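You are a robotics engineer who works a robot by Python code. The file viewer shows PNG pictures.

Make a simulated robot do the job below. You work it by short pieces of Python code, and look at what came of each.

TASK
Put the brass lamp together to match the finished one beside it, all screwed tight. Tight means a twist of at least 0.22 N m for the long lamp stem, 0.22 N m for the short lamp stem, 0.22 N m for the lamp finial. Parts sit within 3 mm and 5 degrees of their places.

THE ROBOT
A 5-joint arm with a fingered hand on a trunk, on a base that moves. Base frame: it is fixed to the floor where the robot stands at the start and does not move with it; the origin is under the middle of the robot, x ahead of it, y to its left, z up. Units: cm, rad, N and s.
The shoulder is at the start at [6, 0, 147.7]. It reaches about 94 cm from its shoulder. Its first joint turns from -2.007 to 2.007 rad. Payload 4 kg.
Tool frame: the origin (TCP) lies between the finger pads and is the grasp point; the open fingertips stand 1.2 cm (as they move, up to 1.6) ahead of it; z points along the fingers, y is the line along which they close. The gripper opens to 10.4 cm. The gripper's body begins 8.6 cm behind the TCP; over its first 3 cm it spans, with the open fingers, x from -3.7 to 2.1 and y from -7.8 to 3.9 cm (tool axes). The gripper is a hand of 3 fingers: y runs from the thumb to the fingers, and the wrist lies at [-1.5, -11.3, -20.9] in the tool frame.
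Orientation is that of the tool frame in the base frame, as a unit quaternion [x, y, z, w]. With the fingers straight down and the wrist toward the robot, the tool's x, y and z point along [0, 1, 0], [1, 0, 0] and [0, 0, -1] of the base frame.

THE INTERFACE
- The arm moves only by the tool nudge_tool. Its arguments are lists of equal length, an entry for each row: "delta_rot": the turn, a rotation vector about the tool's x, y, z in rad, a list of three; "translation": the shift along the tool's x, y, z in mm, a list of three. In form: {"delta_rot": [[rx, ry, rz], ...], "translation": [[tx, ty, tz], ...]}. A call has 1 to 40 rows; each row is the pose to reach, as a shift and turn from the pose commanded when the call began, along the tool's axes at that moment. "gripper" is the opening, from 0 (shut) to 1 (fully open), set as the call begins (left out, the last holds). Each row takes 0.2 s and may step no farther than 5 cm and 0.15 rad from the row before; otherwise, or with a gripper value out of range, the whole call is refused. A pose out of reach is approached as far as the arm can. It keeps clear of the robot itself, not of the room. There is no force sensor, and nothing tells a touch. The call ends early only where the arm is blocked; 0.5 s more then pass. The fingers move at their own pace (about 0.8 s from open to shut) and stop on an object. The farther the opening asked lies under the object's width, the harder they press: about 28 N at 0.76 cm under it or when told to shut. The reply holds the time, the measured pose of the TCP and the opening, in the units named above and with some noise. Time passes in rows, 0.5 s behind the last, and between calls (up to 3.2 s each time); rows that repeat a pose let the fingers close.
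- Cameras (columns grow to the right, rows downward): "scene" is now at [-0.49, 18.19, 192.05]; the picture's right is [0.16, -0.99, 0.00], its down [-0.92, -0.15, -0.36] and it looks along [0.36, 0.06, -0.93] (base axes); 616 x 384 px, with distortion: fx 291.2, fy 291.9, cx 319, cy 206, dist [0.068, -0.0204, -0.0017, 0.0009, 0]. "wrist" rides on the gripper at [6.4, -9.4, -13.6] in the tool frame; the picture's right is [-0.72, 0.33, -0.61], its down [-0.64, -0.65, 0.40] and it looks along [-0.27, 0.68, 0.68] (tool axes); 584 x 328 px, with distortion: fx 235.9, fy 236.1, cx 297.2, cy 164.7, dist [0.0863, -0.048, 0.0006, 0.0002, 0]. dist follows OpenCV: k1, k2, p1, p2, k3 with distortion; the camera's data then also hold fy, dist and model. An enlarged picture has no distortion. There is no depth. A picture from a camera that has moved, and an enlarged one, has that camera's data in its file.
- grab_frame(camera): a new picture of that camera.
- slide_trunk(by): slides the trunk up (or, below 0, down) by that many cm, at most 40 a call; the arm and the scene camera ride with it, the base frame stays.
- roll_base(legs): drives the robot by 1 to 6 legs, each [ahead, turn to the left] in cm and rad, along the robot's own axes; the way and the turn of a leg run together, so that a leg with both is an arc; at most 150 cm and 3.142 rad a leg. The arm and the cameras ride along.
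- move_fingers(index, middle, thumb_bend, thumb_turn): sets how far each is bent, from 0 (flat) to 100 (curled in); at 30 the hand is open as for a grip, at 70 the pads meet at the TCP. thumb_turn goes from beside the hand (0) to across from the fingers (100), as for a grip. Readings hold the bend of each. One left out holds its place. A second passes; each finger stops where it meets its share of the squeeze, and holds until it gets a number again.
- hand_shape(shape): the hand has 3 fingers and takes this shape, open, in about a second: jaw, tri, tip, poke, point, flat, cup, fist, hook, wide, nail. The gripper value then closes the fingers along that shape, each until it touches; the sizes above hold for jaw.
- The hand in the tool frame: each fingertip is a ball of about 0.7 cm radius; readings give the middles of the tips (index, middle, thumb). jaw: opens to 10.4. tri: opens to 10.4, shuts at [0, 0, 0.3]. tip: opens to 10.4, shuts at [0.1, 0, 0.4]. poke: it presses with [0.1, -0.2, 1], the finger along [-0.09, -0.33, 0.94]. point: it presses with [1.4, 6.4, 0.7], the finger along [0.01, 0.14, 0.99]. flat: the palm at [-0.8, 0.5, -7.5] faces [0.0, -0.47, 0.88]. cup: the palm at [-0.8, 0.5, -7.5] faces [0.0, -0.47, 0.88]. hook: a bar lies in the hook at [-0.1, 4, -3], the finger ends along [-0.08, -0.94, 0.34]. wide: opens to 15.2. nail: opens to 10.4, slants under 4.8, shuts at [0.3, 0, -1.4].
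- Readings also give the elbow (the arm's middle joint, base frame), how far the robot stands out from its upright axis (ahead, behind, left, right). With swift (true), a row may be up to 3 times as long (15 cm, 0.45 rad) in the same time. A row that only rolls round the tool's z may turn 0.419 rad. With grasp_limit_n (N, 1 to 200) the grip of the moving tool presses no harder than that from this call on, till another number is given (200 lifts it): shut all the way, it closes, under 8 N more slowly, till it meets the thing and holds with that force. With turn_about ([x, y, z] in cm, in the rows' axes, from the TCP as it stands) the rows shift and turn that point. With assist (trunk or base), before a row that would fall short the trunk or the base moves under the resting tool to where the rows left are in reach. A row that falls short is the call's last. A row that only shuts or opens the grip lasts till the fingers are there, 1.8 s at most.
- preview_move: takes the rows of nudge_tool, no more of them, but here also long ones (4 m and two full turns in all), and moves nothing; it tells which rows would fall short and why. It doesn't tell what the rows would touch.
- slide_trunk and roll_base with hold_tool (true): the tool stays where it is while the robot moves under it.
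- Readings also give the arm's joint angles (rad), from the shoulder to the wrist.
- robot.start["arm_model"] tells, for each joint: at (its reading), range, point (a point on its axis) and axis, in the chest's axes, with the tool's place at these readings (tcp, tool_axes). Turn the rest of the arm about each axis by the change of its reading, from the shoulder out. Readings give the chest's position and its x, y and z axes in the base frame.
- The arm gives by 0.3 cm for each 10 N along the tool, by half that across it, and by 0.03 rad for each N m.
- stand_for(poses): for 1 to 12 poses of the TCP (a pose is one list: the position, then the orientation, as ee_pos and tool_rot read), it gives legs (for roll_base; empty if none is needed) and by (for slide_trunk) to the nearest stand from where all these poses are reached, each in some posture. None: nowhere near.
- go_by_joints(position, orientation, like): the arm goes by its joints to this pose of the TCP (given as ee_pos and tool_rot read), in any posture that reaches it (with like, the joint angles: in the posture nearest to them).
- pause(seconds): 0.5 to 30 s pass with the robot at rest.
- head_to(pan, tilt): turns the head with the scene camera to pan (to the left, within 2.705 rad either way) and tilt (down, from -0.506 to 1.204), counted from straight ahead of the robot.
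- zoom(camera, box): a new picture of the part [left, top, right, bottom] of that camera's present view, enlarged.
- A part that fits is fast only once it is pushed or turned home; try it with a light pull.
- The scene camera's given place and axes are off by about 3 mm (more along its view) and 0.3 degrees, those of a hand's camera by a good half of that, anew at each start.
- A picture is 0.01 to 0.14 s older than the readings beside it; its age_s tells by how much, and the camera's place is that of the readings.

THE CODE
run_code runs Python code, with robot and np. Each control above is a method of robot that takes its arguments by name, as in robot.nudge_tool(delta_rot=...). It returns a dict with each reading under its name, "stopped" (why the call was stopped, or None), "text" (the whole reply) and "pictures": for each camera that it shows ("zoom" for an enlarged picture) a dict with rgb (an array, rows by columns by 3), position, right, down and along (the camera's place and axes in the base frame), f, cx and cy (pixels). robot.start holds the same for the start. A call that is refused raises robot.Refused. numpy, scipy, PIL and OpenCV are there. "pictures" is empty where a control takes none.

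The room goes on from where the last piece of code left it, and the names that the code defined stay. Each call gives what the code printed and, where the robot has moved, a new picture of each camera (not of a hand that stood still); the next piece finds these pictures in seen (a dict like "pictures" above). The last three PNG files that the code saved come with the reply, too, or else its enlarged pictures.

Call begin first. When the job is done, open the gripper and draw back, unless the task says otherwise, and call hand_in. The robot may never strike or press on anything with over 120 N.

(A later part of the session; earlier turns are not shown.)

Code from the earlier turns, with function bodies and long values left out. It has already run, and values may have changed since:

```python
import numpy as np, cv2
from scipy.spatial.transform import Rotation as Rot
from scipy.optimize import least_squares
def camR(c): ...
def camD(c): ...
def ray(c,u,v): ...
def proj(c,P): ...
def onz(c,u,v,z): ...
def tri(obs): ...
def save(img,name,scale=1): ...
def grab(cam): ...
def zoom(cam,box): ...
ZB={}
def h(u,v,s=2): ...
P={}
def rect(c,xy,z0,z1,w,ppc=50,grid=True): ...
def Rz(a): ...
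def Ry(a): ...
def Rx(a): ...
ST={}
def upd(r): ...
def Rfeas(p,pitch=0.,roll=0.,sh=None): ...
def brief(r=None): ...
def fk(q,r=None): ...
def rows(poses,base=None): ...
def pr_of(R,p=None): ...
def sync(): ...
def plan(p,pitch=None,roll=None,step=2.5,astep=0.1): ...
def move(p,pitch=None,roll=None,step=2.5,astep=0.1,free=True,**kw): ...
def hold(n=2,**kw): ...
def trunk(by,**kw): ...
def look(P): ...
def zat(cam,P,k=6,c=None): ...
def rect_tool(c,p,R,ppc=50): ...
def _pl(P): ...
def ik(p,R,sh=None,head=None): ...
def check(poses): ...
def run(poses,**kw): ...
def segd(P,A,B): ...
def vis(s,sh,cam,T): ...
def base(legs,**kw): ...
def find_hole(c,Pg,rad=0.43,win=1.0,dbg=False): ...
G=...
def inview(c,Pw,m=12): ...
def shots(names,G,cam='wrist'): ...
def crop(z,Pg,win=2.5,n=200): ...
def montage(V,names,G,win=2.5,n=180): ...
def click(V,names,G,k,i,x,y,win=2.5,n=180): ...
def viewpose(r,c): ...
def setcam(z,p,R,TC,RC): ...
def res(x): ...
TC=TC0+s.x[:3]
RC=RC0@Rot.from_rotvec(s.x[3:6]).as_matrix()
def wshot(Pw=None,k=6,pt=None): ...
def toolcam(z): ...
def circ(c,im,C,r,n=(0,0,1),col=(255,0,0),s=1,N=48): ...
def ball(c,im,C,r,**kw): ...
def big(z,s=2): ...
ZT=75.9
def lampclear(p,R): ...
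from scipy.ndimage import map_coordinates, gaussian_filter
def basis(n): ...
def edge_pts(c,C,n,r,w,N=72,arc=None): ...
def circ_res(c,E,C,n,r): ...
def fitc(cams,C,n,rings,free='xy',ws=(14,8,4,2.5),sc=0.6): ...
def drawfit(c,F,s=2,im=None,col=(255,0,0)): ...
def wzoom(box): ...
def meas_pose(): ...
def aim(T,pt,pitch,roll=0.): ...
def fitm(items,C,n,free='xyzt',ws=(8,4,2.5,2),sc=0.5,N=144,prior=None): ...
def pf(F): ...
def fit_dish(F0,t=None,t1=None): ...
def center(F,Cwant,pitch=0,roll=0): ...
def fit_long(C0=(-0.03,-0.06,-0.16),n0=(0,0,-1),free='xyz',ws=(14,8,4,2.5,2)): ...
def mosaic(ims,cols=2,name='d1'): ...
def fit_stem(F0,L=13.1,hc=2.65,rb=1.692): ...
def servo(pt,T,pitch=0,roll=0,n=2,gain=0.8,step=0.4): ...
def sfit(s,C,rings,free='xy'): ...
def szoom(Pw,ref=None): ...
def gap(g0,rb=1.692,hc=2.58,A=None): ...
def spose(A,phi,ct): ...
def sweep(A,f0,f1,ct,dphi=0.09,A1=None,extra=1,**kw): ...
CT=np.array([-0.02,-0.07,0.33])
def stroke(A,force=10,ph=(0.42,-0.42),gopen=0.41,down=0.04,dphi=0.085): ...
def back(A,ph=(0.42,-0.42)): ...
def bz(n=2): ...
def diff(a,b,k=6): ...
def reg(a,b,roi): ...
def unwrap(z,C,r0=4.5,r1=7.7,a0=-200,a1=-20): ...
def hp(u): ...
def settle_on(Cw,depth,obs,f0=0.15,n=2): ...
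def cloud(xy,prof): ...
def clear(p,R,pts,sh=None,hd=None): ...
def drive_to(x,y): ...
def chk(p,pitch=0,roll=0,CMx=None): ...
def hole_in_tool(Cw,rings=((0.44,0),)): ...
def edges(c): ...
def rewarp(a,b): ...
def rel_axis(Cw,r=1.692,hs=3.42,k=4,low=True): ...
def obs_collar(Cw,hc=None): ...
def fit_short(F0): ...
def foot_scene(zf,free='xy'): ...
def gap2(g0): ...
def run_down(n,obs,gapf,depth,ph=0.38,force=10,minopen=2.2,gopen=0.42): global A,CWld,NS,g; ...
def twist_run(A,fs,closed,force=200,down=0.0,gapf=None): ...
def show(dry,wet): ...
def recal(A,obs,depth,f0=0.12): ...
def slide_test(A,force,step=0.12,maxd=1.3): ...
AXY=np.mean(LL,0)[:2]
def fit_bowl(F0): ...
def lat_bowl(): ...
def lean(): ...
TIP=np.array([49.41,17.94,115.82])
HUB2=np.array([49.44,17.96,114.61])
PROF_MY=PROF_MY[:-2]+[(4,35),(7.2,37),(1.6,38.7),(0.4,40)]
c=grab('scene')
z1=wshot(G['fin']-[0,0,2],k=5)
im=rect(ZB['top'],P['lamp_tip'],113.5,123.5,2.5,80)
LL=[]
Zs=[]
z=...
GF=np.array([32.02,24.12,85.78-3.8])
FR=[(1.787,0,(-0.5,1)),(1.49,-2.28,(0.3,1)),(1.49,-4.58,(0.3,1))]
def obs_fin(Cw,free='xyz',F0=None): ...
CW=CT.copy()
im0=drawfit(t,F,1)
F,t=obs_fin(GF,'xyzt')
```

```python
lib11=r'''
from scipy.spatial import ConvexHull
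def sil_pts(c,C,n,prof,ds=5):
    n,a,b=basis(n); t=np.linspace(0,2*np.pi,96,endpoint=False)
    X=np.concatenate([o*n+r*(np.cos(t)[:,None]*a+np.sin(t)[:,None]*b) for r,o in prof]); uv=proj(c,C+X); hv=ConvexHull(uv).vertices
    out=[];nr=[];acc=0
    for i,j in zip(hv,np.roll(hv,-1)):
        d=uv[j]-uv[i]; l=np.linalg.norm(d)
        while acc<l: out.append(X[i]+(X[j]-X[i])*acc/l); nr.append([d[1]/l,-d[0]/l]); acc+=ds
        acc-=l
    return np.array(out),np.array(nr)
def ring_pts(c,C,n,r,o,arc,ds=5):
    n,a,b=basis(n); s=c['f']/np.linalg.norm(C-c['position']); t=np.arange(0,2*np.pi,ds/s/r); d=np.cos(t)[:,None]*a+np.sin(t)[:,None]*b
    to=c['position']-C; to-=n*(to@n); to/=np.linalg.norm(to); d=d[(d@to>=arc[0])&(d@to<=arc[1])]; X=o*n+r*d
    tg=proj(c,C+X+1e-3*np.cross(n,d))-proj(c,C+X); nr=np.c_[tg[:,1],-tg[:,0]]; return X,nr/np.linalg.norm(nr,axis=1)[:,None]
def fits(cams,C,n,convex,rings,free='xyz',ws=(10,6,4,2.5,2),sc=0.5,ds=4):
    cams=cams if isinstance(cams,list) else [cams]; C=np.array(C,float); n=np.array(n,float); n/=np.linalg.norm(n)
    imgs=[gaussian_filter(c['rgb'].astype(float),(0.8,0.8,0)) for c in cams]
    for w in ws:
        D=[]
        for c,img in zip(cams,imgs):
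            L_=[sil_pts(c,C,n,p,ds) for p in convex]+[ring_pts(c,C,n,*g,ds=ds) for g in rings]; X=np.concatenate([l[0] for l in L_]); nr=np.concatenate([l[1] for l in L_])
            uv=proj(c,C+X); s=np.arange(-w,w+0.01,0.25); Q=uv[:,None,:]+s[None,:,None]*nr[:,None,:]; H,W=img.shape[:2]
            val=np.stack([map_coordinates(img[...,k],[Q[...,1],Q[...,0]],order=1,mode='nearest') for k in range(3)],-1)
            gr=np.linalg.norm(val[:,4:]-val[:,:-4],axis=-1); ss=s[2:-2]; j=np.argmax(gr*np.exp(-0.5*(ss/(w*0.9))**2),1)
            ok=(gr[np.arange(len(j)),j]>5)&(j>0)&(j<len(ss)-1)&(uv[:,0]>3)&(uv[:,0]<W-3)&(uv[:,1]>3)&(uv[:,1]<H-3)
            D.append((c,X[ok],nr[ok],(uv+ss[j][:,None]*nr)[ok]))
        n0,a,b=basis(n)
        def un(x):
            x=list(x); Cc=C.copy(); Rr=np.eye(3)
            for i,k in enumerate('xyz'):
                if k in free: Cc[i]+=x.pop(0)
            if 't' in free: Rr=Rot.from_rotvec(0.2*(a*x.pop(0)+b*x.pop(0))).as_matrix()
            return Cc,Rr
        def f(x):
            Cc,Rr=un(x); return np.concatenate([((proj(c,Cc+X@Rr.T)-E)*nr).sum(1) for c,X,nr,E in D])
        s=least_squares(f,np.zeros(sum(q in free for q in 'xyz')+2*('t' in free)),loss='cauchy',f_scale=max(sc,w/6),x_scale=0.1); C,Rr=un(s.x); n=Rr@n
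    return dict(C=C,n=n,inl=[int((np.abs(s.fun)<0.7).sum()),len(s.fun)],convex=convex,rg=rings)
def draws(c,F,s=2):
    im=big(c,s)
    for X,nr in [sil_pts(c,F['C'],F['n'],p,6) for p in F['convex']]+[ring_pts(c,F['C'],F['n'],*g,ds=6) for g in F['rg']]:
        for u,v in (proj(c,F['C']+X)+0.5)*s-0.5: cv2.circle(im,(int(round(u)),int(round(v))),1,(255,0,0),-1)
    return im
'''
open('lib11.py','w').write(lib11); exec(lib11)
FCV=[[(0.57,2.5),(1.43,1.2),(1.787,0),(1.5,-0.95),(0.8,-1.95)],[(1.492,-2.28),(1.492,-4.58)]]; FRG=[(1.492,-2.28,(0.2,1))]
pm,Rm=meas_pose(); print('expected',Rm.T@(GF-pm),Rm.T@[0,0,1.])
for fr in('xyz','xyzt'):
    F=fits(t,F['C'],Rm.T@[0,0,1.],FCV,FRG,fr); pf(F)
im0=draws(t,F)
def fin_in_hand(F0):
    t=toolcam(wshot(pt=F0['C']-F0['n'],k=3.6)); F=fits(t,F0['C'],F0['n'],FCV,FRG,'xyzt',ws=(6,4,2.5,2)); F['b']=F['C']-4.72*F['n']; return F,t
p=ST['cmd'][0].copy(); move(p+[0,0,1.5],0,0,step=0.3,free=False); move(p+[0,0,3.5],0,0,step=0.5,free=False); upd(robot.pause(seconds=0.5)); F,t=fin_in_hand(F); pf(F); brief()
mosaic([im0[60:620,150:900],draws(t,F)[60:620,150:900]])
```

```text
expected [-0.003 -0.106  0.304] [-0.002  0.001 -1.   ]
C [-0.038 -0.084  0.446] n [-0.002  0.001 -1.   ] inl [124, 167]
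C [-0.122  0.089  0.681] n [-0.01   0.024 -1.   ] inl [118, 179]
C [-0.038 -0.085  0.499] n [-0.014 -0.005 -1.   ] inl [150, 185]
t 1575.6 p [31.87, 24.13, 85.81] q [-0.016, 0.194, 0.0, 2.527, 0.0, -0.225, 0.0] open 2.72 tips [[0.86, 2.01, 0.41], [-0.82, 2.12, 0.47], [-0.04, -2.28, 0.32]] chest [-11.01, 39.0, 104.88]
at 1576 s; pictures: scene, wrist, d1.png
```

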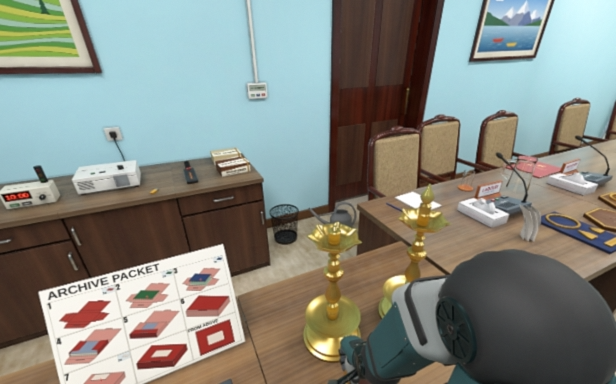

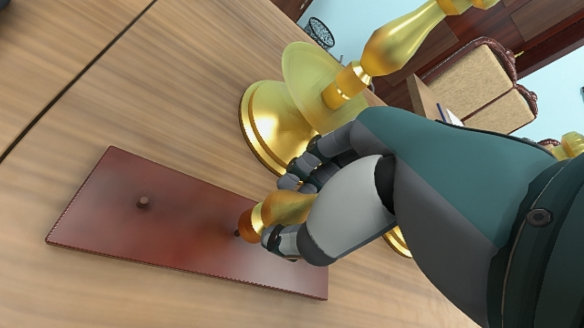

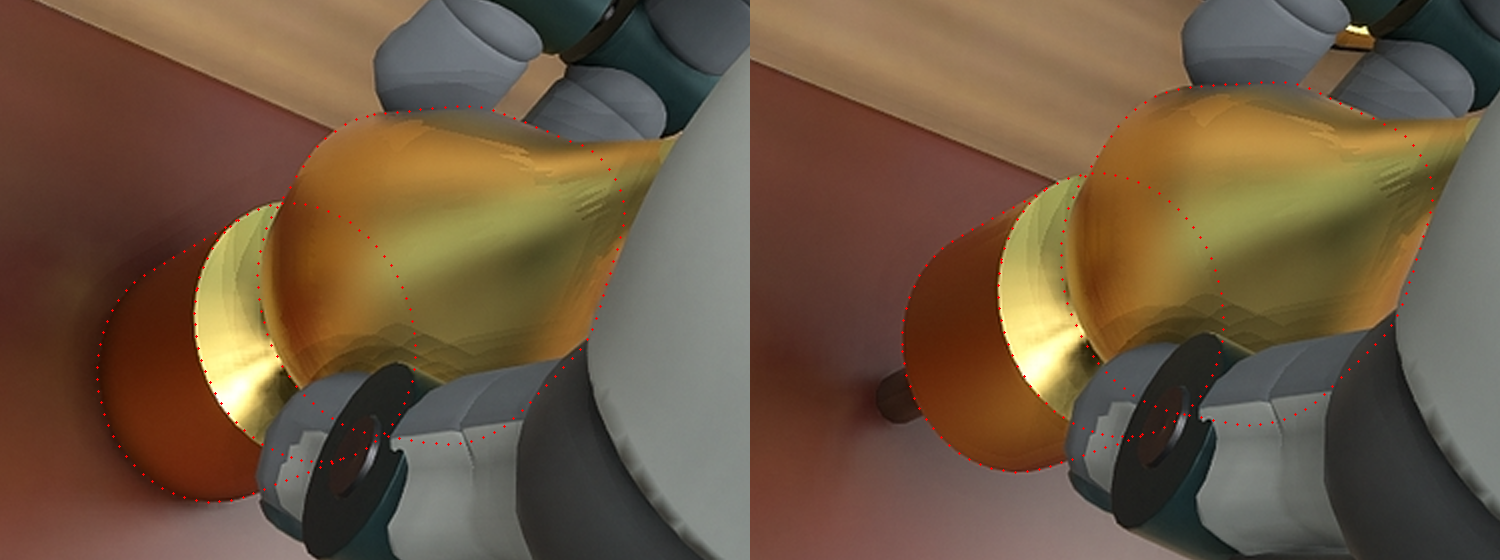

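```python
FCV=[[(0.57,2.5),(1.43,1.2),(1.787,0),(1.46,-0.95),(0.8,-1.95)],[(1.492,-2.28),(1.492,-4.58)]]
for q in ([32.5,26,95],[35,30,112],[38,29.5,124.5]): chk(q)
for q in ([32.5,26,95],[35,30,112],[38,29.5,124.5],[49.41,17.94,122.6]): move(q,0,0,step=1.2,free=False)
upd(robot.pause(seconds=1)); F,t=fin_in_hand(F); pf(F); pm,Rm=meas_pose(); print('axis',Rm@F['n'],'foot-stud',pm+Rm@F['b']-TIP)
look([49,18,117]); c=grab('scene'); SCAM=dict(c); u,v=proj(c,TIP+[-0.85,0.47,2]); SBOX=[u-51.3,v-32,u+51.3,v+32]; s=szoom(0)
Fh=fitm([(s,1.404,0),(s,1.6,-0.22,(0.2,1))],HUB2+[-0.85,0.45,0],[0,0,1],'xy',ws=(8,5,3,2)); pf(Fh); SOFF=Fh['C']-HUB2; print(SOFF)
Fs=fits(s,pm+Rm@F['C']+SOFF,Rm@F['n'],FCV,FRG,'xy',ws=(6,4,2)); pf(Fs); print('scene foot-stud',Fs['C']-4.72*Fs['n']-SOFF-TIP)
im=draws(s,Fs); drawfit(s,Fh,2,im,col=(0,0,255)); mosaic([im[:,300:950],big(t,1)])
```

```text
[32.5 26.  95. ] fin 25.3 mine [43.2 18.7 12.4 17.8 20.5 16.   8.8]
[ 35.  30. 112.] fin 28.0 mine [44.  25.3 13.  22.3 24.2 14.3  4.8]
[ 38.   29.5 124.5] fin 30.2 mine [43.8 33.3 20.6 30.3 30.4 16.2 12.4]
C [-0.009 -0.077  0.641] n [-0.009 -0.    -1.   ] inl [173, 196]
axis [-0.009 -0.006  1.   ] foot-stud [-0.234 -0.116  1.483]
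C [ 48.654  18.446 114.61 ] n [0. 0. 1.] inl [70, 34]
[-0.786  0.486  0.   ]
C [ 48.234  18.308 122.023] n [-0.009 -0.006  1.   ] inl [128, 146]
scene foot-stud [-0.349 -0.09   1.483]
at 1589 s; pictures: scene, wrist, d1.png
```

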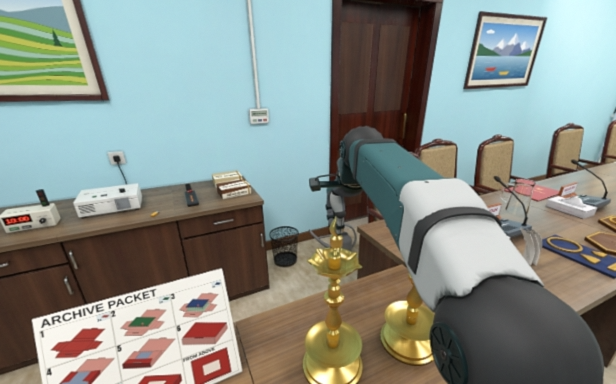

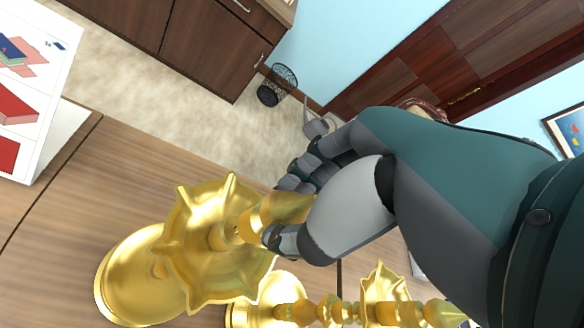

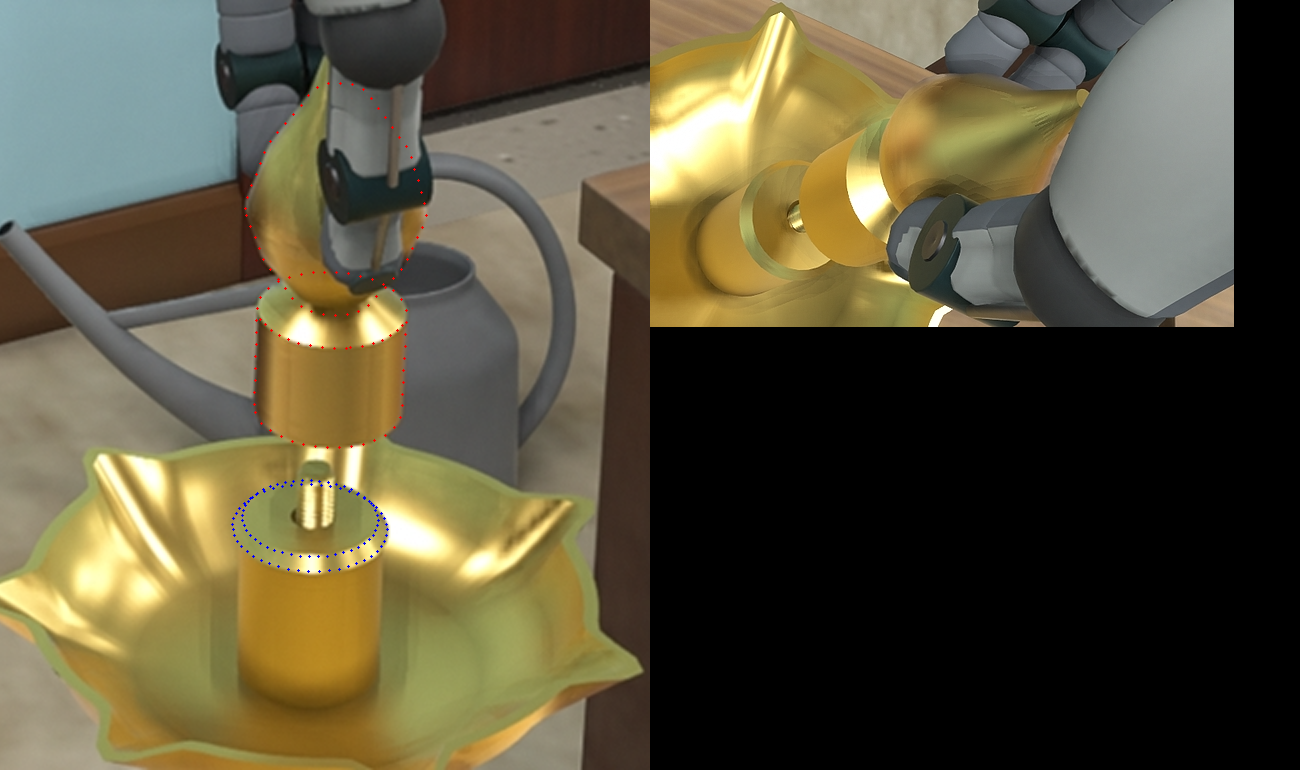

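```python
print(servo(F['b'],TIP+[0,0,0.45],n=1))
def both():
    global F
    F,t=fin_in_hand(F); pm,Rm=meas_pose(); w=setcam(t,pm,Rm,TC,RC); b=pm+Rm@F['b']
    Fh=fitm([(w,1.404,0,(0.1,1)),(w,1.6,-0.22,(0.2,1))],HUB2,[0,0,1],'xy',ws=(6,4,2)); ew=b-(Fh['C']-HUB2+TIP)
    s=szoom(0); Fs=fits(s,pm+Rm@F['C']+SOFF,Rm@F['n'],FCV[1:],FRG,'xy',ws=(5,3,2)); es=Fs['C']-4.72*Fs['n']-SOFF-TIP
    print('C',F['C'],'reading',b-TIP,'wrist',ew,Fh['inl'],'scene',es,Fs['inl']); return b-TIP,ew,es,s,t
er,ew,es,s,t=both()
vd=TIP-SCAM['position']; vd[2]=0; vd/=np.linalg.norm(vd); lt=np.array([-vd[1],vd[0],0])
for k in range(2):
    e=lt*(0.7*es@lt+0.3*ew@lt)+vd*(0.6*ew@vd+0.2*er@vd+0.2*es@vd); print('e',e)
    if np.linalg.norm(e)<0.06: break
    move(ST['cmd'][0]-e*0.9,0,0,free=False); upd(robot.pause(seconds=0.5)); er,ew,es,s,t=both()
mosaic([big(s,2)[100:700,400:850],t])
```

```text
[-0.023 -0.118 -0.079]
C [ 0.03  -0.032  0.69 ] reading [-0.047 -0.129  0.322] wrist [-0.042 -0.093  0.322] [67, 7] scene [-0.03  -0.136  0.322] [76, 86]
e [-0.045 -0.116  0.   ]
C [ 0.029 -0.023  0.701] reading [0.062 0.039 0.343] wrist [-0.022  0.036  0.343] [67, 5] scene [-0.027  0.002  0.343] [81, 87]
e [-0.02   0.009 -0.   ]
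at 1592 s; pictures: scene, wrist, d1.png
```

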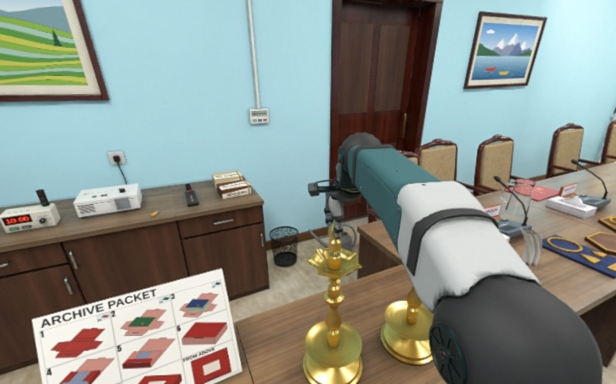

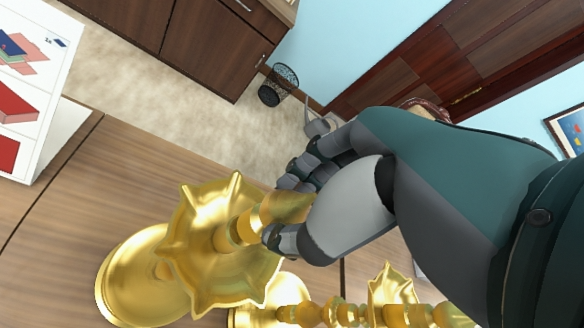

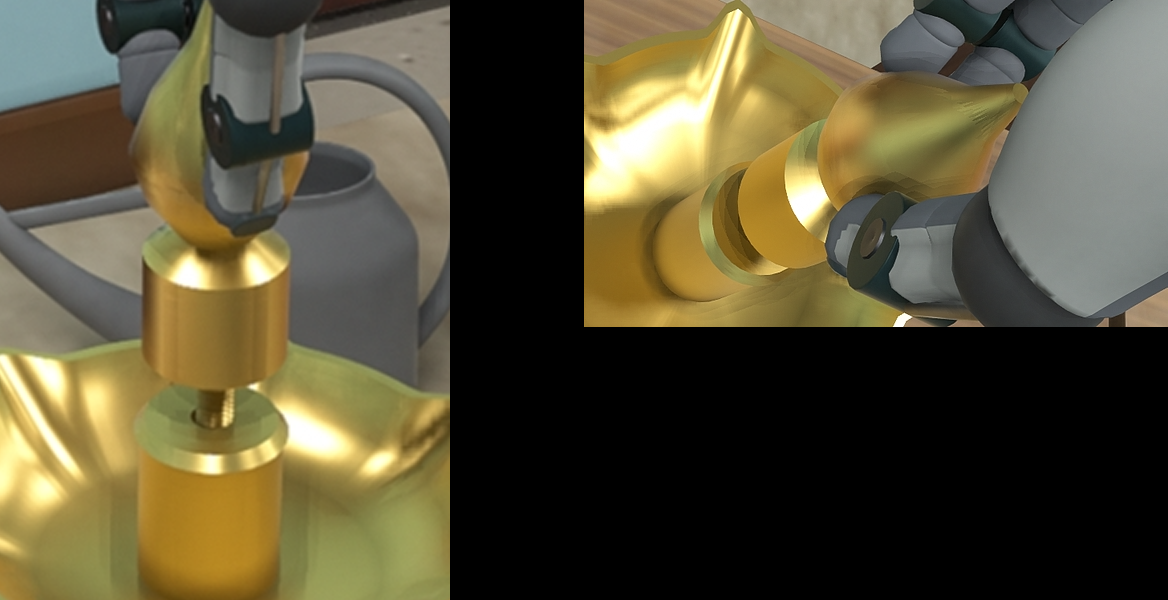

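```python
SAXF=TIP+SOFF
def gap3(g0):
    s=szoom(0); F_=fits(s,[SAXF[0],SAXF[1],HUB2[2]+g0+4.72],[0,0,1],[],[(1.492,-2.28,(0.0,1)),(1.492,-4.58,(0.2,1))],'yz',ws=(5,3,2,1.5),ds=1.5); return F_['C'][2]-4.72-HUB2[2],F_['C'][1]-SAXF[1],F_['inl'],s
g=1.55; p=ST['cmd'][0].copy(); g00=None
for dz in (0,0.25,0.5,0.7,0.9,1.05,1.2,1.3):
    move(p-[0,0,dz],0,0,step=0.25,free=False); upd(robot.pause(seconds=0.5))
    g,dy,inl,s=gap3(g-0.1); F,t=fin_in_hand(F); pm,Rm=meas_pose(); g00=g00 or g
    print(dz,'gap %.2f dy %.2f'%(g,dy),inl,'C',F['C'],'n',F['n'],'meas-cmd',pm-ST['cmd'][0],'foot',pm+Rm@F['b']-TIP)
    if g>g00-dz+0.2: print('resist'); break
mosaic([big(s,2)[100:700,400:850],t])
```

```text
0 gap 1.55 dy -0.01 [144, 144] C [ 0.026 -0.02   0.712] n [ 0.003  0.014 -1.   ] meas-cmd [-0.174 -0.224  0.015] foot [0.063 0.035 0.333]
0.25 gap 1.39 dy 0.13 [144, 145] C [ 0.027 -0.02   0.711] n [ 0.004  0.014 -1.   ] meas-cmd [-0.127 -0.205  0.061] foot [0.097 0.057 0.131]
0.5 gap 1.16 dy 0.09 [141, 145] C [ 0.025 -0.026  0.702] n [ 0.016  0.016 -1.   ] meas-cmd [-0.119 -0.242  0.096] foot [ 0.069 -0.029 -0.074]
0.7 gap 0.84 dy 0.06 [144, 146] C [ 0.019 -0.025  0.713] n [ 0.023  0.017 -1.   ] meas-cmd [-0.127 -0.25  -0.018] foot [ 0.047 -0.074 -0.399]
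0.9 gap 0.49 dy -0.01 [146, 146] C [-0.049 -0.064  0.769] n [ 0.003  0.005 -1.   ] meas-cmd [-0.176 -0.274 -0.085] foot [ 0.022 -0.081 -0.725]
1.05 gap 0.49 dy -0.03 [145, 145] C [-0.082 -0.07   0.754] n [ 0.002  0.006 -1.   ] meas-cmd [-0.168 -0.245  0.066] foot [ 0.011 -0.076 -0.709]
1.2 gap 0.49 dy -0.01 [146, 146] C [-0.062 -0.121  0.647] n [ 0.004  0.001 -1.   ] meas-cmd [-0.171 -0.266  0.244] foot [-0.011 -0.075 -0.574]
1.3 gap 0.49 dy -0.01 [145, 146] C [-0.076 -0.097  0.656] n [ 0.003  0.005 -1.   ] meas-cmd [-0.111 -0.261  0.361] foot [ 0.063 -0.082 -0.565]
resist
at 1600 s; pictures: scene, wrist, d1.png
```

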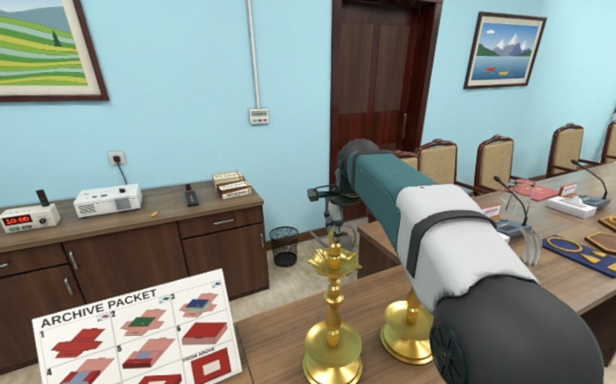

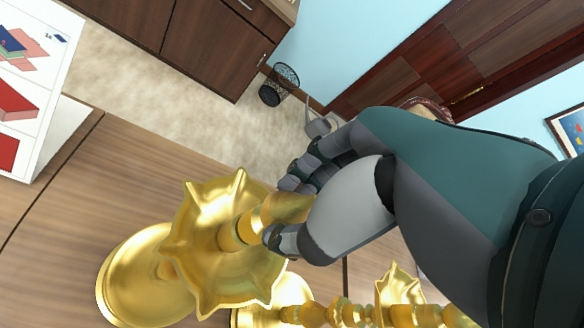

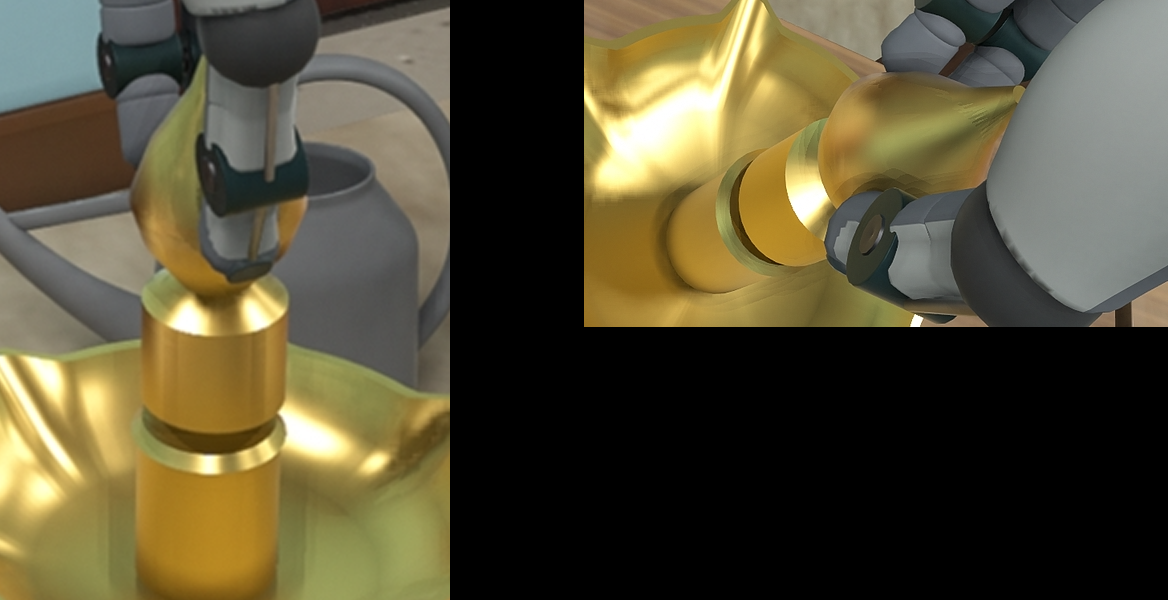

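```python
move(ST['cmd'][0]+[0,0,0.27],0,0,free=False)
CTs=F['C']+0.35*F['n']; p,R=ST['cmd']; A=p+R@CTs; y0=np.arctan2(A[1]-ST['sh'][1],A[0]-ST['sh'][0]); ph0=np.arctan2(R[1,1],R[0,1])-y0
hold(3,grasp_limit_n=8,gripper=0); sweep(A,ph0,-0.35,CTs,dphi=0.05); print(ST['r']['opening'],gap3(0.49)[:2])
hold(6,gripper=0.44); upd(robot.pause(seconds=0.5)); g=gap3(0.49)[0]; print(ST['r']['opening'],gap3(0.49)[:2])
def obs_fin(Cw):
    pm,Rm=meas_pose(); C0=np.array([Cw[0],Cw[1],HUB2[2]+g+4.72]); t=toolcam(wshot(C0-[0,0,1],k=3.6)); w=setcam(t,pm,Rm,TC,RC)
    Fw=fits(w,C0,[0,0,1],FCV,FRG,'xy',ws=(8,4,2.5,2)); Fw['w']=Fw['C']; Fw['tool']=Rm.T@(Fw['C']-pm); Fw['cmdw']=ST['cmd'][0]+ST['cmd'][1]@Fw['tool']; return Fw,w
CWld=np.array([49.43,17.92,0]); Fc,t=obs_fin(CWld); print(Fc['w'],Fc['cmdw'],Fc['inl']); CWld=Fc['w']
A=Fc['cmdw']+[0,0,0.05]; f=-0.35; Zs=[]; LL=[]
for f1 in (-0.36,0.36,-0.36,0.36,-0.36,0.36):
    sweep(A,f,f1,CT,extra=3); f=f1; Fc,t=obs_fin(CWld); LL.append(Fc['cmdw']); print(f,'tool',Fc['tool'],'world',Fc['w'],'cmd',Fc['cmdw'],Fc['inl']); Zs.append(draws(t,Fc,1))
mosaic(Zs[-2:]); print(np.mean(LL,0))
```

```text
2.89 (np.float64(0.4808362619891682), np.float64(-0.03307940371725593))
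4.6 (np.float64(0.4733242358472154), np.float64(-0.062101247729302145))
[ 49.478  17.871 119.804] [ 49.614  18.083 119.774] [152, 182]
-0.36 tool [-0.062 -0.016  0.415] world [ 49.47   17.786 119.804] cmd [ 49.643  18.034 119.732] [158, 191]
0.36 tool [-0.022 -0.187  0.29 ] world [ 49.418  17.875 119.804] cmd [ 49.496  18.088 119.863] [196, 233]
-0.36 tool [-0.058 -0.058  0.288] world [ 49.438  17.929 119.804] cmd [ 49.593  18.039 119.856] [159, 195]
0.36 tool [-0.108 -0.058  0.403] world [ 49.443  17.903 119.804] cmd [ 49.629  17.978 119.779] [199, 237]
-0.36 tool [-0.107 -0.042  0.316] world [ 49.452  17.864 119.804] cmd [ 49.58   17.997 119.817] [152, 189]
0.36 tool [-0.109 -0.083  0.454] world [ 49.413  17.873 119.804] cmd [ 49.605  17.962 119.731] [194, 238]
[ 49.591  18.016 119.796]
at 1619 s; pictures: scene, wrist, d1.png
```

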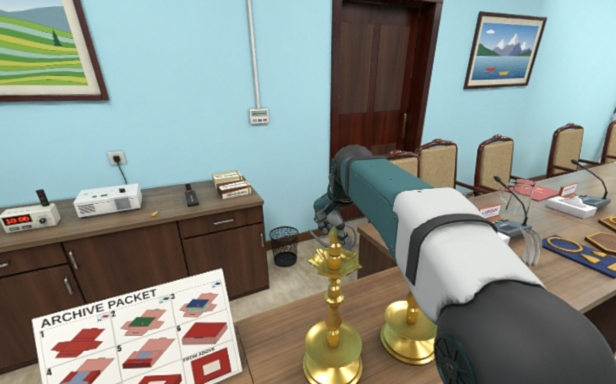

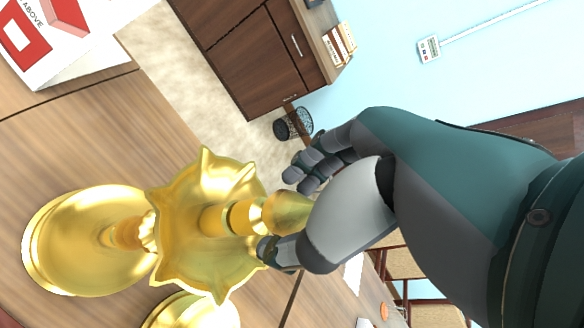

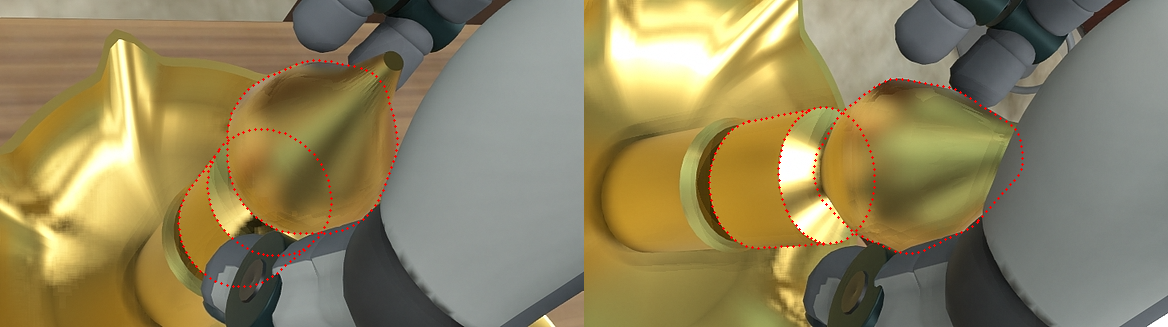

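```python
A=np.array([49.59,18.01,119.85]); GH=[g]; NS=0; ST['phi']=0.36
print(run_down(16,obs_fin,gap3,-0.05,ph=0.36,force=8,minopen=2.35,gopen=0.45)); print(np.array(GH))
mosaic([big(szoom(0),2)[100:700,400:850]],1)
```

```text
4 2.81 2.78 gap 0.416 dy -0.07 [ 49.473  17.838 119.772] [ 49.567  18.016 119.793]
8 2.9 2.89 gap 0.364 dy -0.07 [ 49.452  17.881 119.722] [ 49.576  18.023 119.707]
12 2.82 2.82 gap 0.311 dy -0.07 [ 49.474  17.84  119.669] [ 49.604  18.037 119.651]
16 3.03 2.96 gap 0.259 dy -0.06 [ 49.46   17.857 119.616] [ 49.618  18.05  119.627]
None
[0.474 0.462 0.445 0.432 0.416 0.41  0.392 0.378 0.364 0.353 0.34  0.325 0.311 0.299 0.287 0.273 0.259]
at 1746 s; pictures: scene, wrist, d1.png
```

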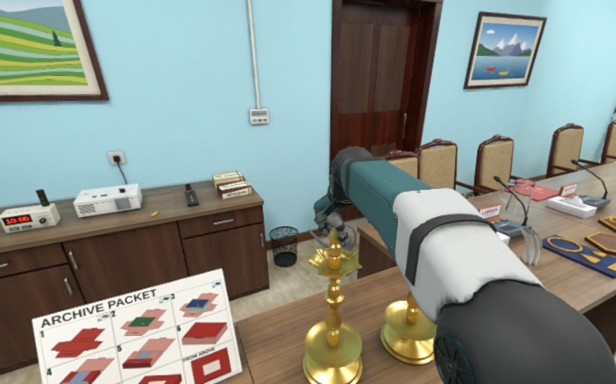

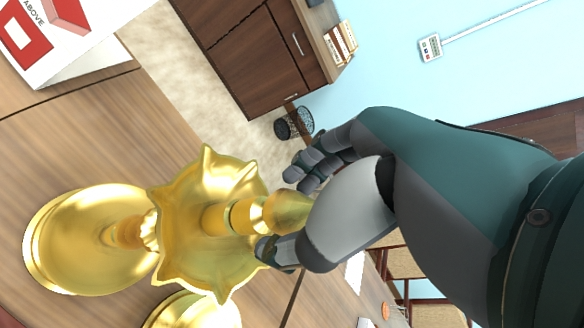

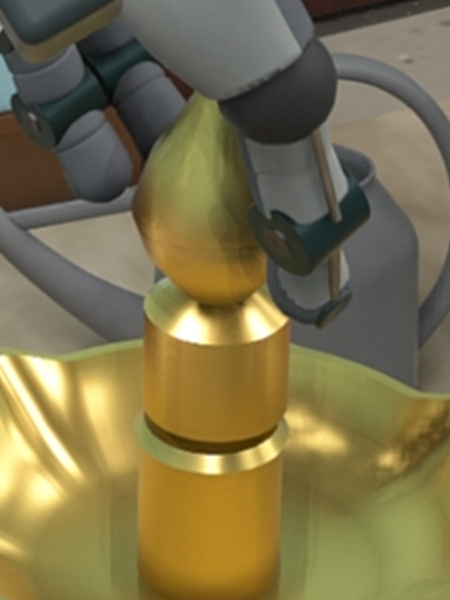

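```python
r_=run_down(18,obs_fin,gap3,-0.05,ph=0.36,force=8,minopen=2.35,gopen=0.45); print(r_)
if r_ is None: print(run_down(8,obs_fin,gap3,-0.05,ph=0.3,force=5,minopen=2.35,gopen=0.45))
print(np.array(GH[16:]),NS)
mosaic([big(szoom(0),2)[100:700,400:850]],1)
```

```text
20 2.7 2.81 gap 0.206 dy -0.06 [ 49.454  17.893 119.563] [ 49.603  18.064 119.599]
24 3.09 3.01 gap 0.149 dy -0.07 [ 49.44   17.888 119.508] [ 49.607  18.072 119.553]
28 2.67 2.86 gap 0.099 dy -0.07 [ 49.455  17.873 119.454] [ 49.621  18.085 119.528]
32 3.07 2.99 gap 0.049 dy -0.07 [ 49.44   17.863 119.402] [ 49.63   18.122 119.472]
None
Traceback (most recent call last):
  File "code104", line 3, in <module>
    if r_ is None: print(run_down(8,obs_fin,gap3,-0.05,ph=0.3,force=5,minopen=2.35,gopen=0.45))
                         ~~~~~~~~^^^^^^^^^^^^^^^^^^^^^^^^^^^^^^^^^^^^^^^^^^^^^^^^^^^^^^^^^^^^^
  File "code79", line 7, in run_down
    sweep(A,ph,-ph,CT,A1=A-[0,0,0.015],dphi=0.08); o2=ST['r']['opening']; hold(3,gripper=gopen); NS+=1
    ~~~~~^^^^^^^^^^^^^^^^^^^^^^^^^^^^^^^^^^^^^^^^
Refused: row 1 steps farther than a row can; nothing moved
at 1890 s; pictures: scene, wrist, 3120_zoom.png, 3123_zoom.png, 3127_zoom.png
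```

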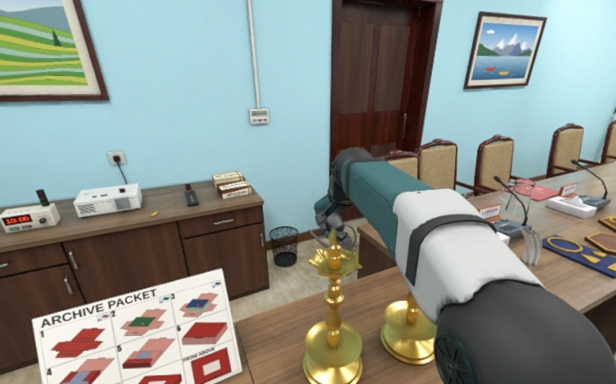

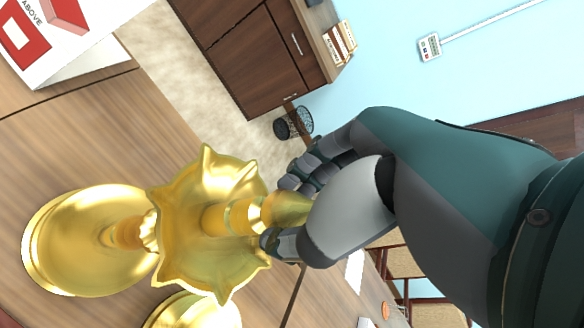

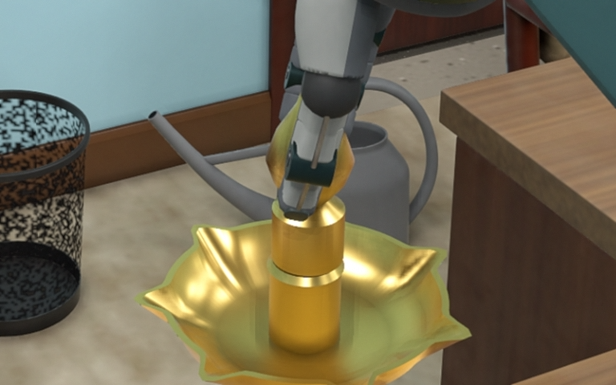

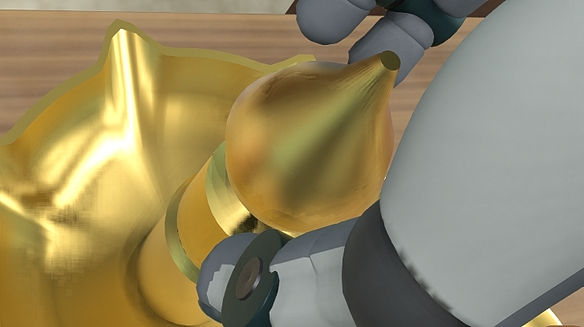

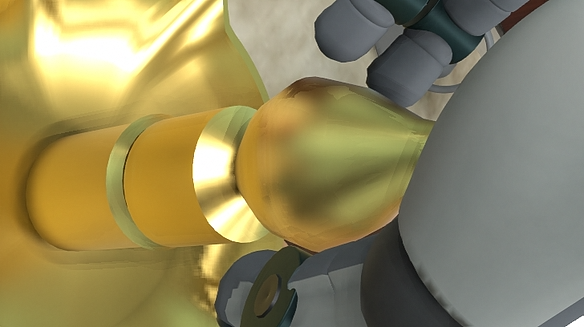

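```python
hold(4,gripper=0.45); sweep(A,0.36,0.3,CT,extra=2); ST['phi']=0.3
print(run_down(9,obs_fin,gap3,-0.05,ph=0.3,force=5,minopen=2.35,gopen=0.45))
print(np.array(GH[30:]),NS)
mosaic([big(szoom(0),2)[100:700,400:850]],1)
```

```text
38 3.0 2.9 gap -0.031 dy -0.06 [ 49.456  17.861 119.325] [ 49.599  18.128 119.387]
stalled
True
[ 0.071  0.058  0.049  0.035  0.014  0.005 -0.006 -0.015 -0.031 -0.036 -0.033] 40
at 1935 s; pictures: scene, wrist, d1.png
```

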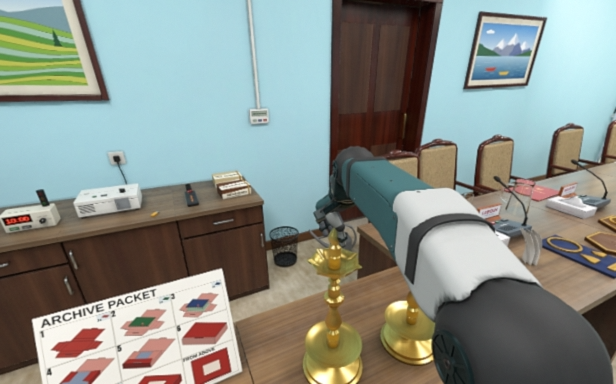

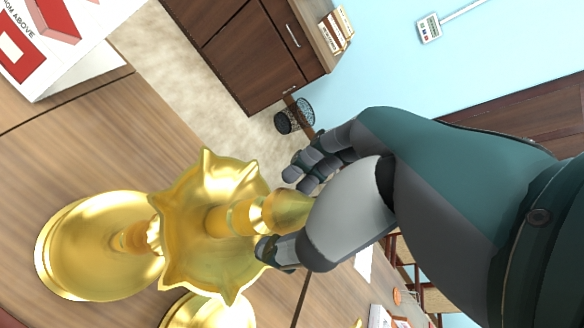

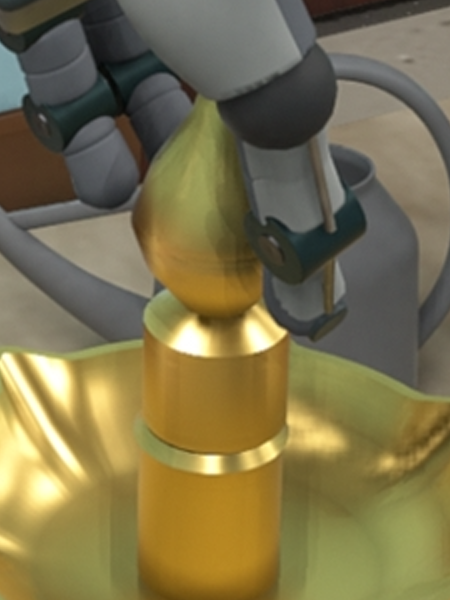

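```python
SAXF[1]+=-0.06; g=gap3(g)[0]; print(gap3(g)[:2])
A=(A+recal(A,obs_fin,-0.08))/2; A=(A+recal(A,obs_fin,-0.08))/2; print(A)
fs=[0.13,0.09,0.05,0.01,-0.03,-0.07,-0.11]
dry=twist_run(A,fs,False)
for fo in (16,24):
    wet=twist_run(A,fs,True,force=fo,down=0.08,gapf=gap3); hold(4,gripper=0.46); print(fo); show(dry,wet); print('  dz',[round(float(b['dp'][2]-a['dp'][2]),2) for a,b in zip(dry,wet)],gap3(g)[:2])
print(obs_fin(CWld)[0]['w']); save(np.zeros((8,8,3)),'n')
```

```text
(np.float64(-0.029156495803590587), np.float64(0.0009886116489958852))
[ 49.629  18.117 119.411]
16
rz [-0.9  0.9  3.9  5.8  3.5  7.5  2.8] q7 [ 0. -1. -5. -7.  0. -5. -2.]
  open [2.69, 2.67, 2.74, 2.74, 2.73, 2.73, 2.73] thumb x [-0.05, -0.03, -0.03, -0.03, -0.05, -0.05, -0.05]
  lean [[-0.01, -0.02, -0.02, -0.02, -0.02, -0.02, -0.02], [0.01, 0.0, -0.02, -0.01, 0.01, 0.01, 0.01]]
  dz [0.04, 0.07, -0.01, 0.02, 0.13, 0.1, 0.01] (np.float64(-0.03971454193309398), np.float64(0.00030953674166767087))
24
rz [-1.6 -0.8  4.7  6.8  9.7  9.7  5.3] q7 [ 2.  0. -5. -7. -7. -5. -3.]
  open [2.56, 2.44, 2.43, 2.41, 2.41, 2.41, 2.38] thumb x [0.0, -0.13, -0.24, -0.24, -0.07, -0.07, -0.08]
  lean [[-0.02, -0.02, -0.02, -0.02, -0.02, -0.01, -0.02], [0.01, -0.04, -0.02, -0.01, 0.0, 0.06, 0.0]]
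  dz [0.13, 0.18, 0.08, 0.1, 0.19, 0.22, 0.15] (np.float64(-0.03155349095206361), np.float64(0.0022205097127603324))
[ 49.463  17.865 119.3  ]
at 1982 s; pictures: scene, wrist, n.png
```

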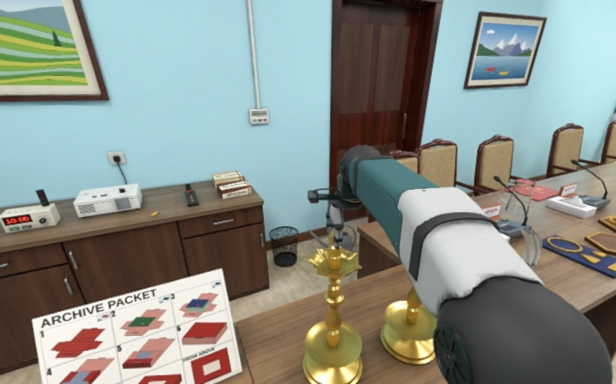

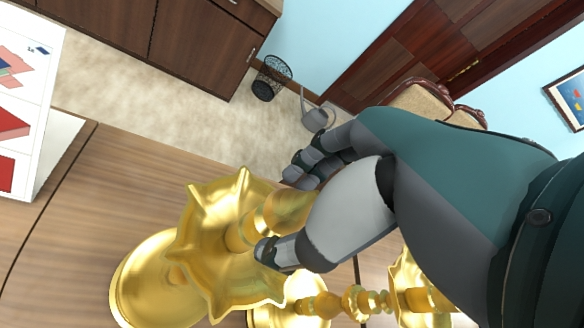

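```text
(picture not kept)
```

```python
fs=[0.16,0.12,0.08,0.04,0.0,-0.04,-0.08,-0.12,-0.16]
for k in range(2):
    A=(A+recal(A,obs_fin,-0.08))/2
    dry=twist_run(A,fs,False); wet=twist_run(A,fs,True,force=28,down=0.12,gapf=gap3); hold(4,gripper=0.46); show(dry,wet); print('  dz',[round(float(b['dp'][2]-a['dp'][2]),2) for a,b in zip(dry,wet)],gap3(g)[:2])
print(obs_fin(CWld)[0]['w']); save(np.zeros((8,8,3)),'n')
```

```text
rz [ 1.   4.1  4.9  4.9 11.3 10.2  4.2  6.1 14.1] q7 [  4.   0.  -5.  -6.  -9.  -7.  -2.  -7. -14.]
  open [2.58, 2.4, 2.39, 2.27, 2.27, 2.27, 2.31, 2.34, 2.32] thumb x [-0.03, 0.0, -0.06, -0.2, -0.07, -0.07, 0.03, 0.03, -0.04]
  lean [[-0.02, -0.03, -0.03, -0.04, -0.04, -0.04, -0.04, -0.06, -0.05], [-0.02, -0.06, -0.05, -0.09, -0.06, -0.08, -0.08, -0.13, -0.13]]
  dz [0.0, -0.06, -0.0, -0.08, 0.01, -0.11, -0.05, -0.22, -0.15] (np.float64(-0.035415409010411736), np.float64(-0.004934489011883869))
rz [-2.   3.6  2.8  5.9  9.   8.2  7.6 11.   7.6] q7 [  0.  -6.  -2.  -4.  -7.  -7.  -5. -10.  -7.]
  open [2.45, 2.34, 2.31, 2.22, 2.24, 2.25, 2.31, 2.24, 2.24] thumb x [-0.04, -0.08, -0.08, -0.21, -0.21, -0.12, 0.04, 0.04, -0.04]
  lean [[-0.04, -0.04, -0.04, -0.02, -0.03, -0.01, -0.02, -0.01, -0.01], [-0.07, -0.08, -0.05, -0.01, -0.04, 0.06, 0.04, 0.06, 0.06]]
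  dz [0.2, 0.09, 0.22, 0.17, 0.28, 0.17, 0.2, 0.23, 0.21] (np.float64(-0.035881442436419775), np.float64(0.004416448084750613))
[ 49.406  17.873 119.3  ]
at 2048 s; pictures: scene, wrist, n.png
```

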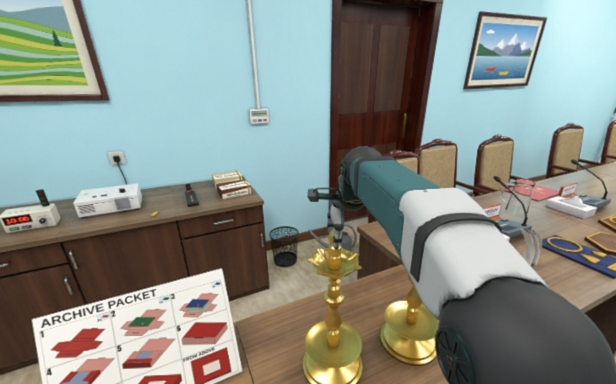

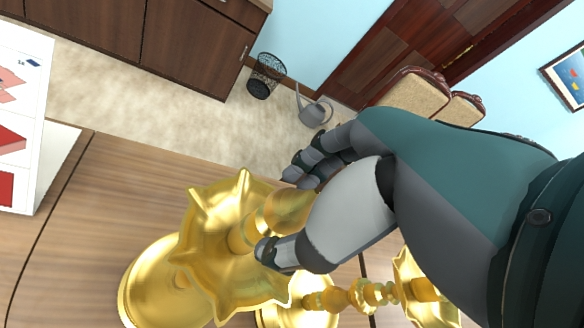

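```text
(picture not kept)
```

```python
hold(3,gripper=0.55); sweep(A,ST['phi'],0,CT); ST['phi']=0; p,R=ST['cmd']; run([(p+[0,0,d],R) for d in (1,2,3,4,5,6,7,7)]); upd(robot.pause(seconds=0.5))
z=wshot([49.45,17.9,113],k=2.6); pm,Rm=meas_pose(); z=setcam(z,pm,Rm,TC,RC); im=big(z,2)
for k in range(7):
    a=np.radians(8.9+k*360/7); u,v=(proj(z,[49.45+7.2*np.cos(a),17.93+7.2*np.sin(a),112.8])+0.5)*2-0.5; cv2.circle(im,(int(u),int(v)),4,(255,0,0),1)
save(im,'d1')
```

```text
at 2052 s; pictures: scene, wrist, d1.png
```

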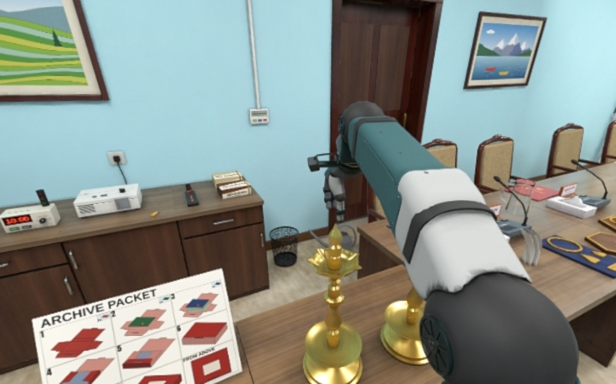

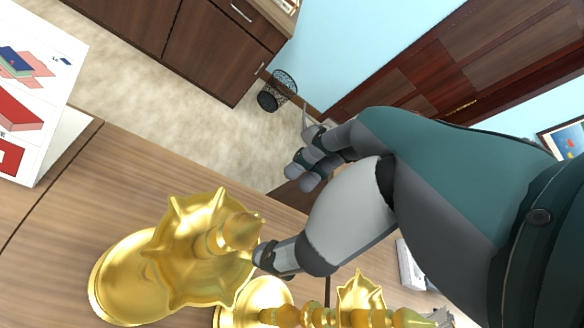

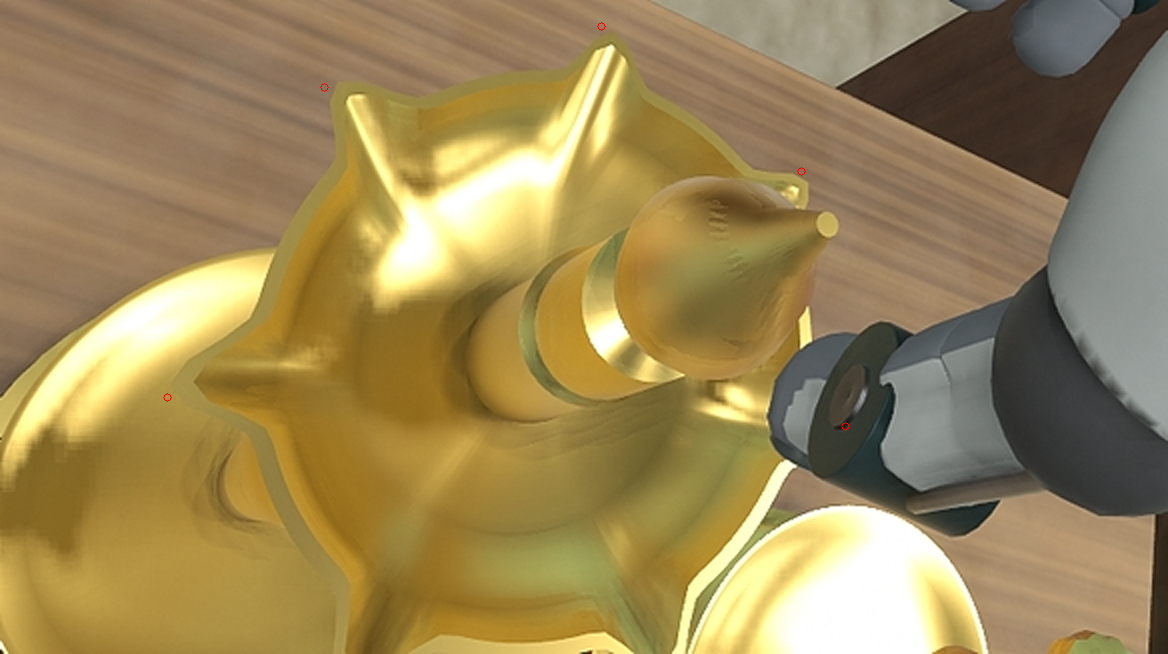

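```python
z1=wshot([49.45,17.9,123.1],k=5); Fa=fitm([(z1,0.2,0)],[49.44,17.88,123.1],[0,0,1],'xy'); pf(Fa)
trunk(8); brief(); move([40,40,133],0,0); base([[-18,0]]); move([22,62,122],0,0); brief()
look([47,5,100]); c=grab('scene'); SF=c
out=[]
for xy in ([49.44,17.88],[44.2,-8.2]):
    zb=zat('scene',[xy[0]-0.7,xy[1]+0.4,77],5,c); Fb_=fitm([(zb,8.85,0,(-0.3,1))],[xy[0]-0.7,xy[1]+0.45,ZT+0.5],[0,0,1],'xy',ws=(14,8,4,2)); pf(Fb_)
    parts=[]
    for z0,z1_ in ((108,125),(91,108),(70,91)):
        zz=zat('scene',[*Fb_['C'][:2],(z0+z1_)/2],4.5,c); parts.append(rect(zz,Fb_['C'],z0,z1_,10,20))
    out.append(np.vstack(parts))
save(np.hstack(out),'d1')
```

```text
C [ 49.329  17.852 123.1  ] n [0. 0. 1.] inl [144]
t 2053.5 p [49.54, 18.06, 134.68] q [-0.026, 0.272, 0.0, 1.084, 0.0, 1.133, -0.03] open 5.47 tips [[0.9, 3.42, 0.39], [-0.89, 3.46, 0.44], [0.02, -3.64, 0.31]] chest [-10.97, 39.13, 112.6]
[-28.32, 46.03, -0.383] [-28.25, 45.99, 112.55] None
t 2060.1 p [22.14, 62.05, 121.97] q [-0.737, -0.066, 0.0, 1.85, 0.0, 0.71, 0.003] open 5.47 tips [[0.9, 3.42, 0.39], [-0.89, 3.46, 0.44], [0.02, -3.64, 0.31]] chest [-28.2, 45.98, 112.55]
C [48.246 18.735 76.4  ] n [0. 0. 1.] inl [4]
C [43.5  -7.75 76.4 ] n [0. 0. 1.] inl [0]
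at 2061 s; pictures: scene, wrist, d1.png
```

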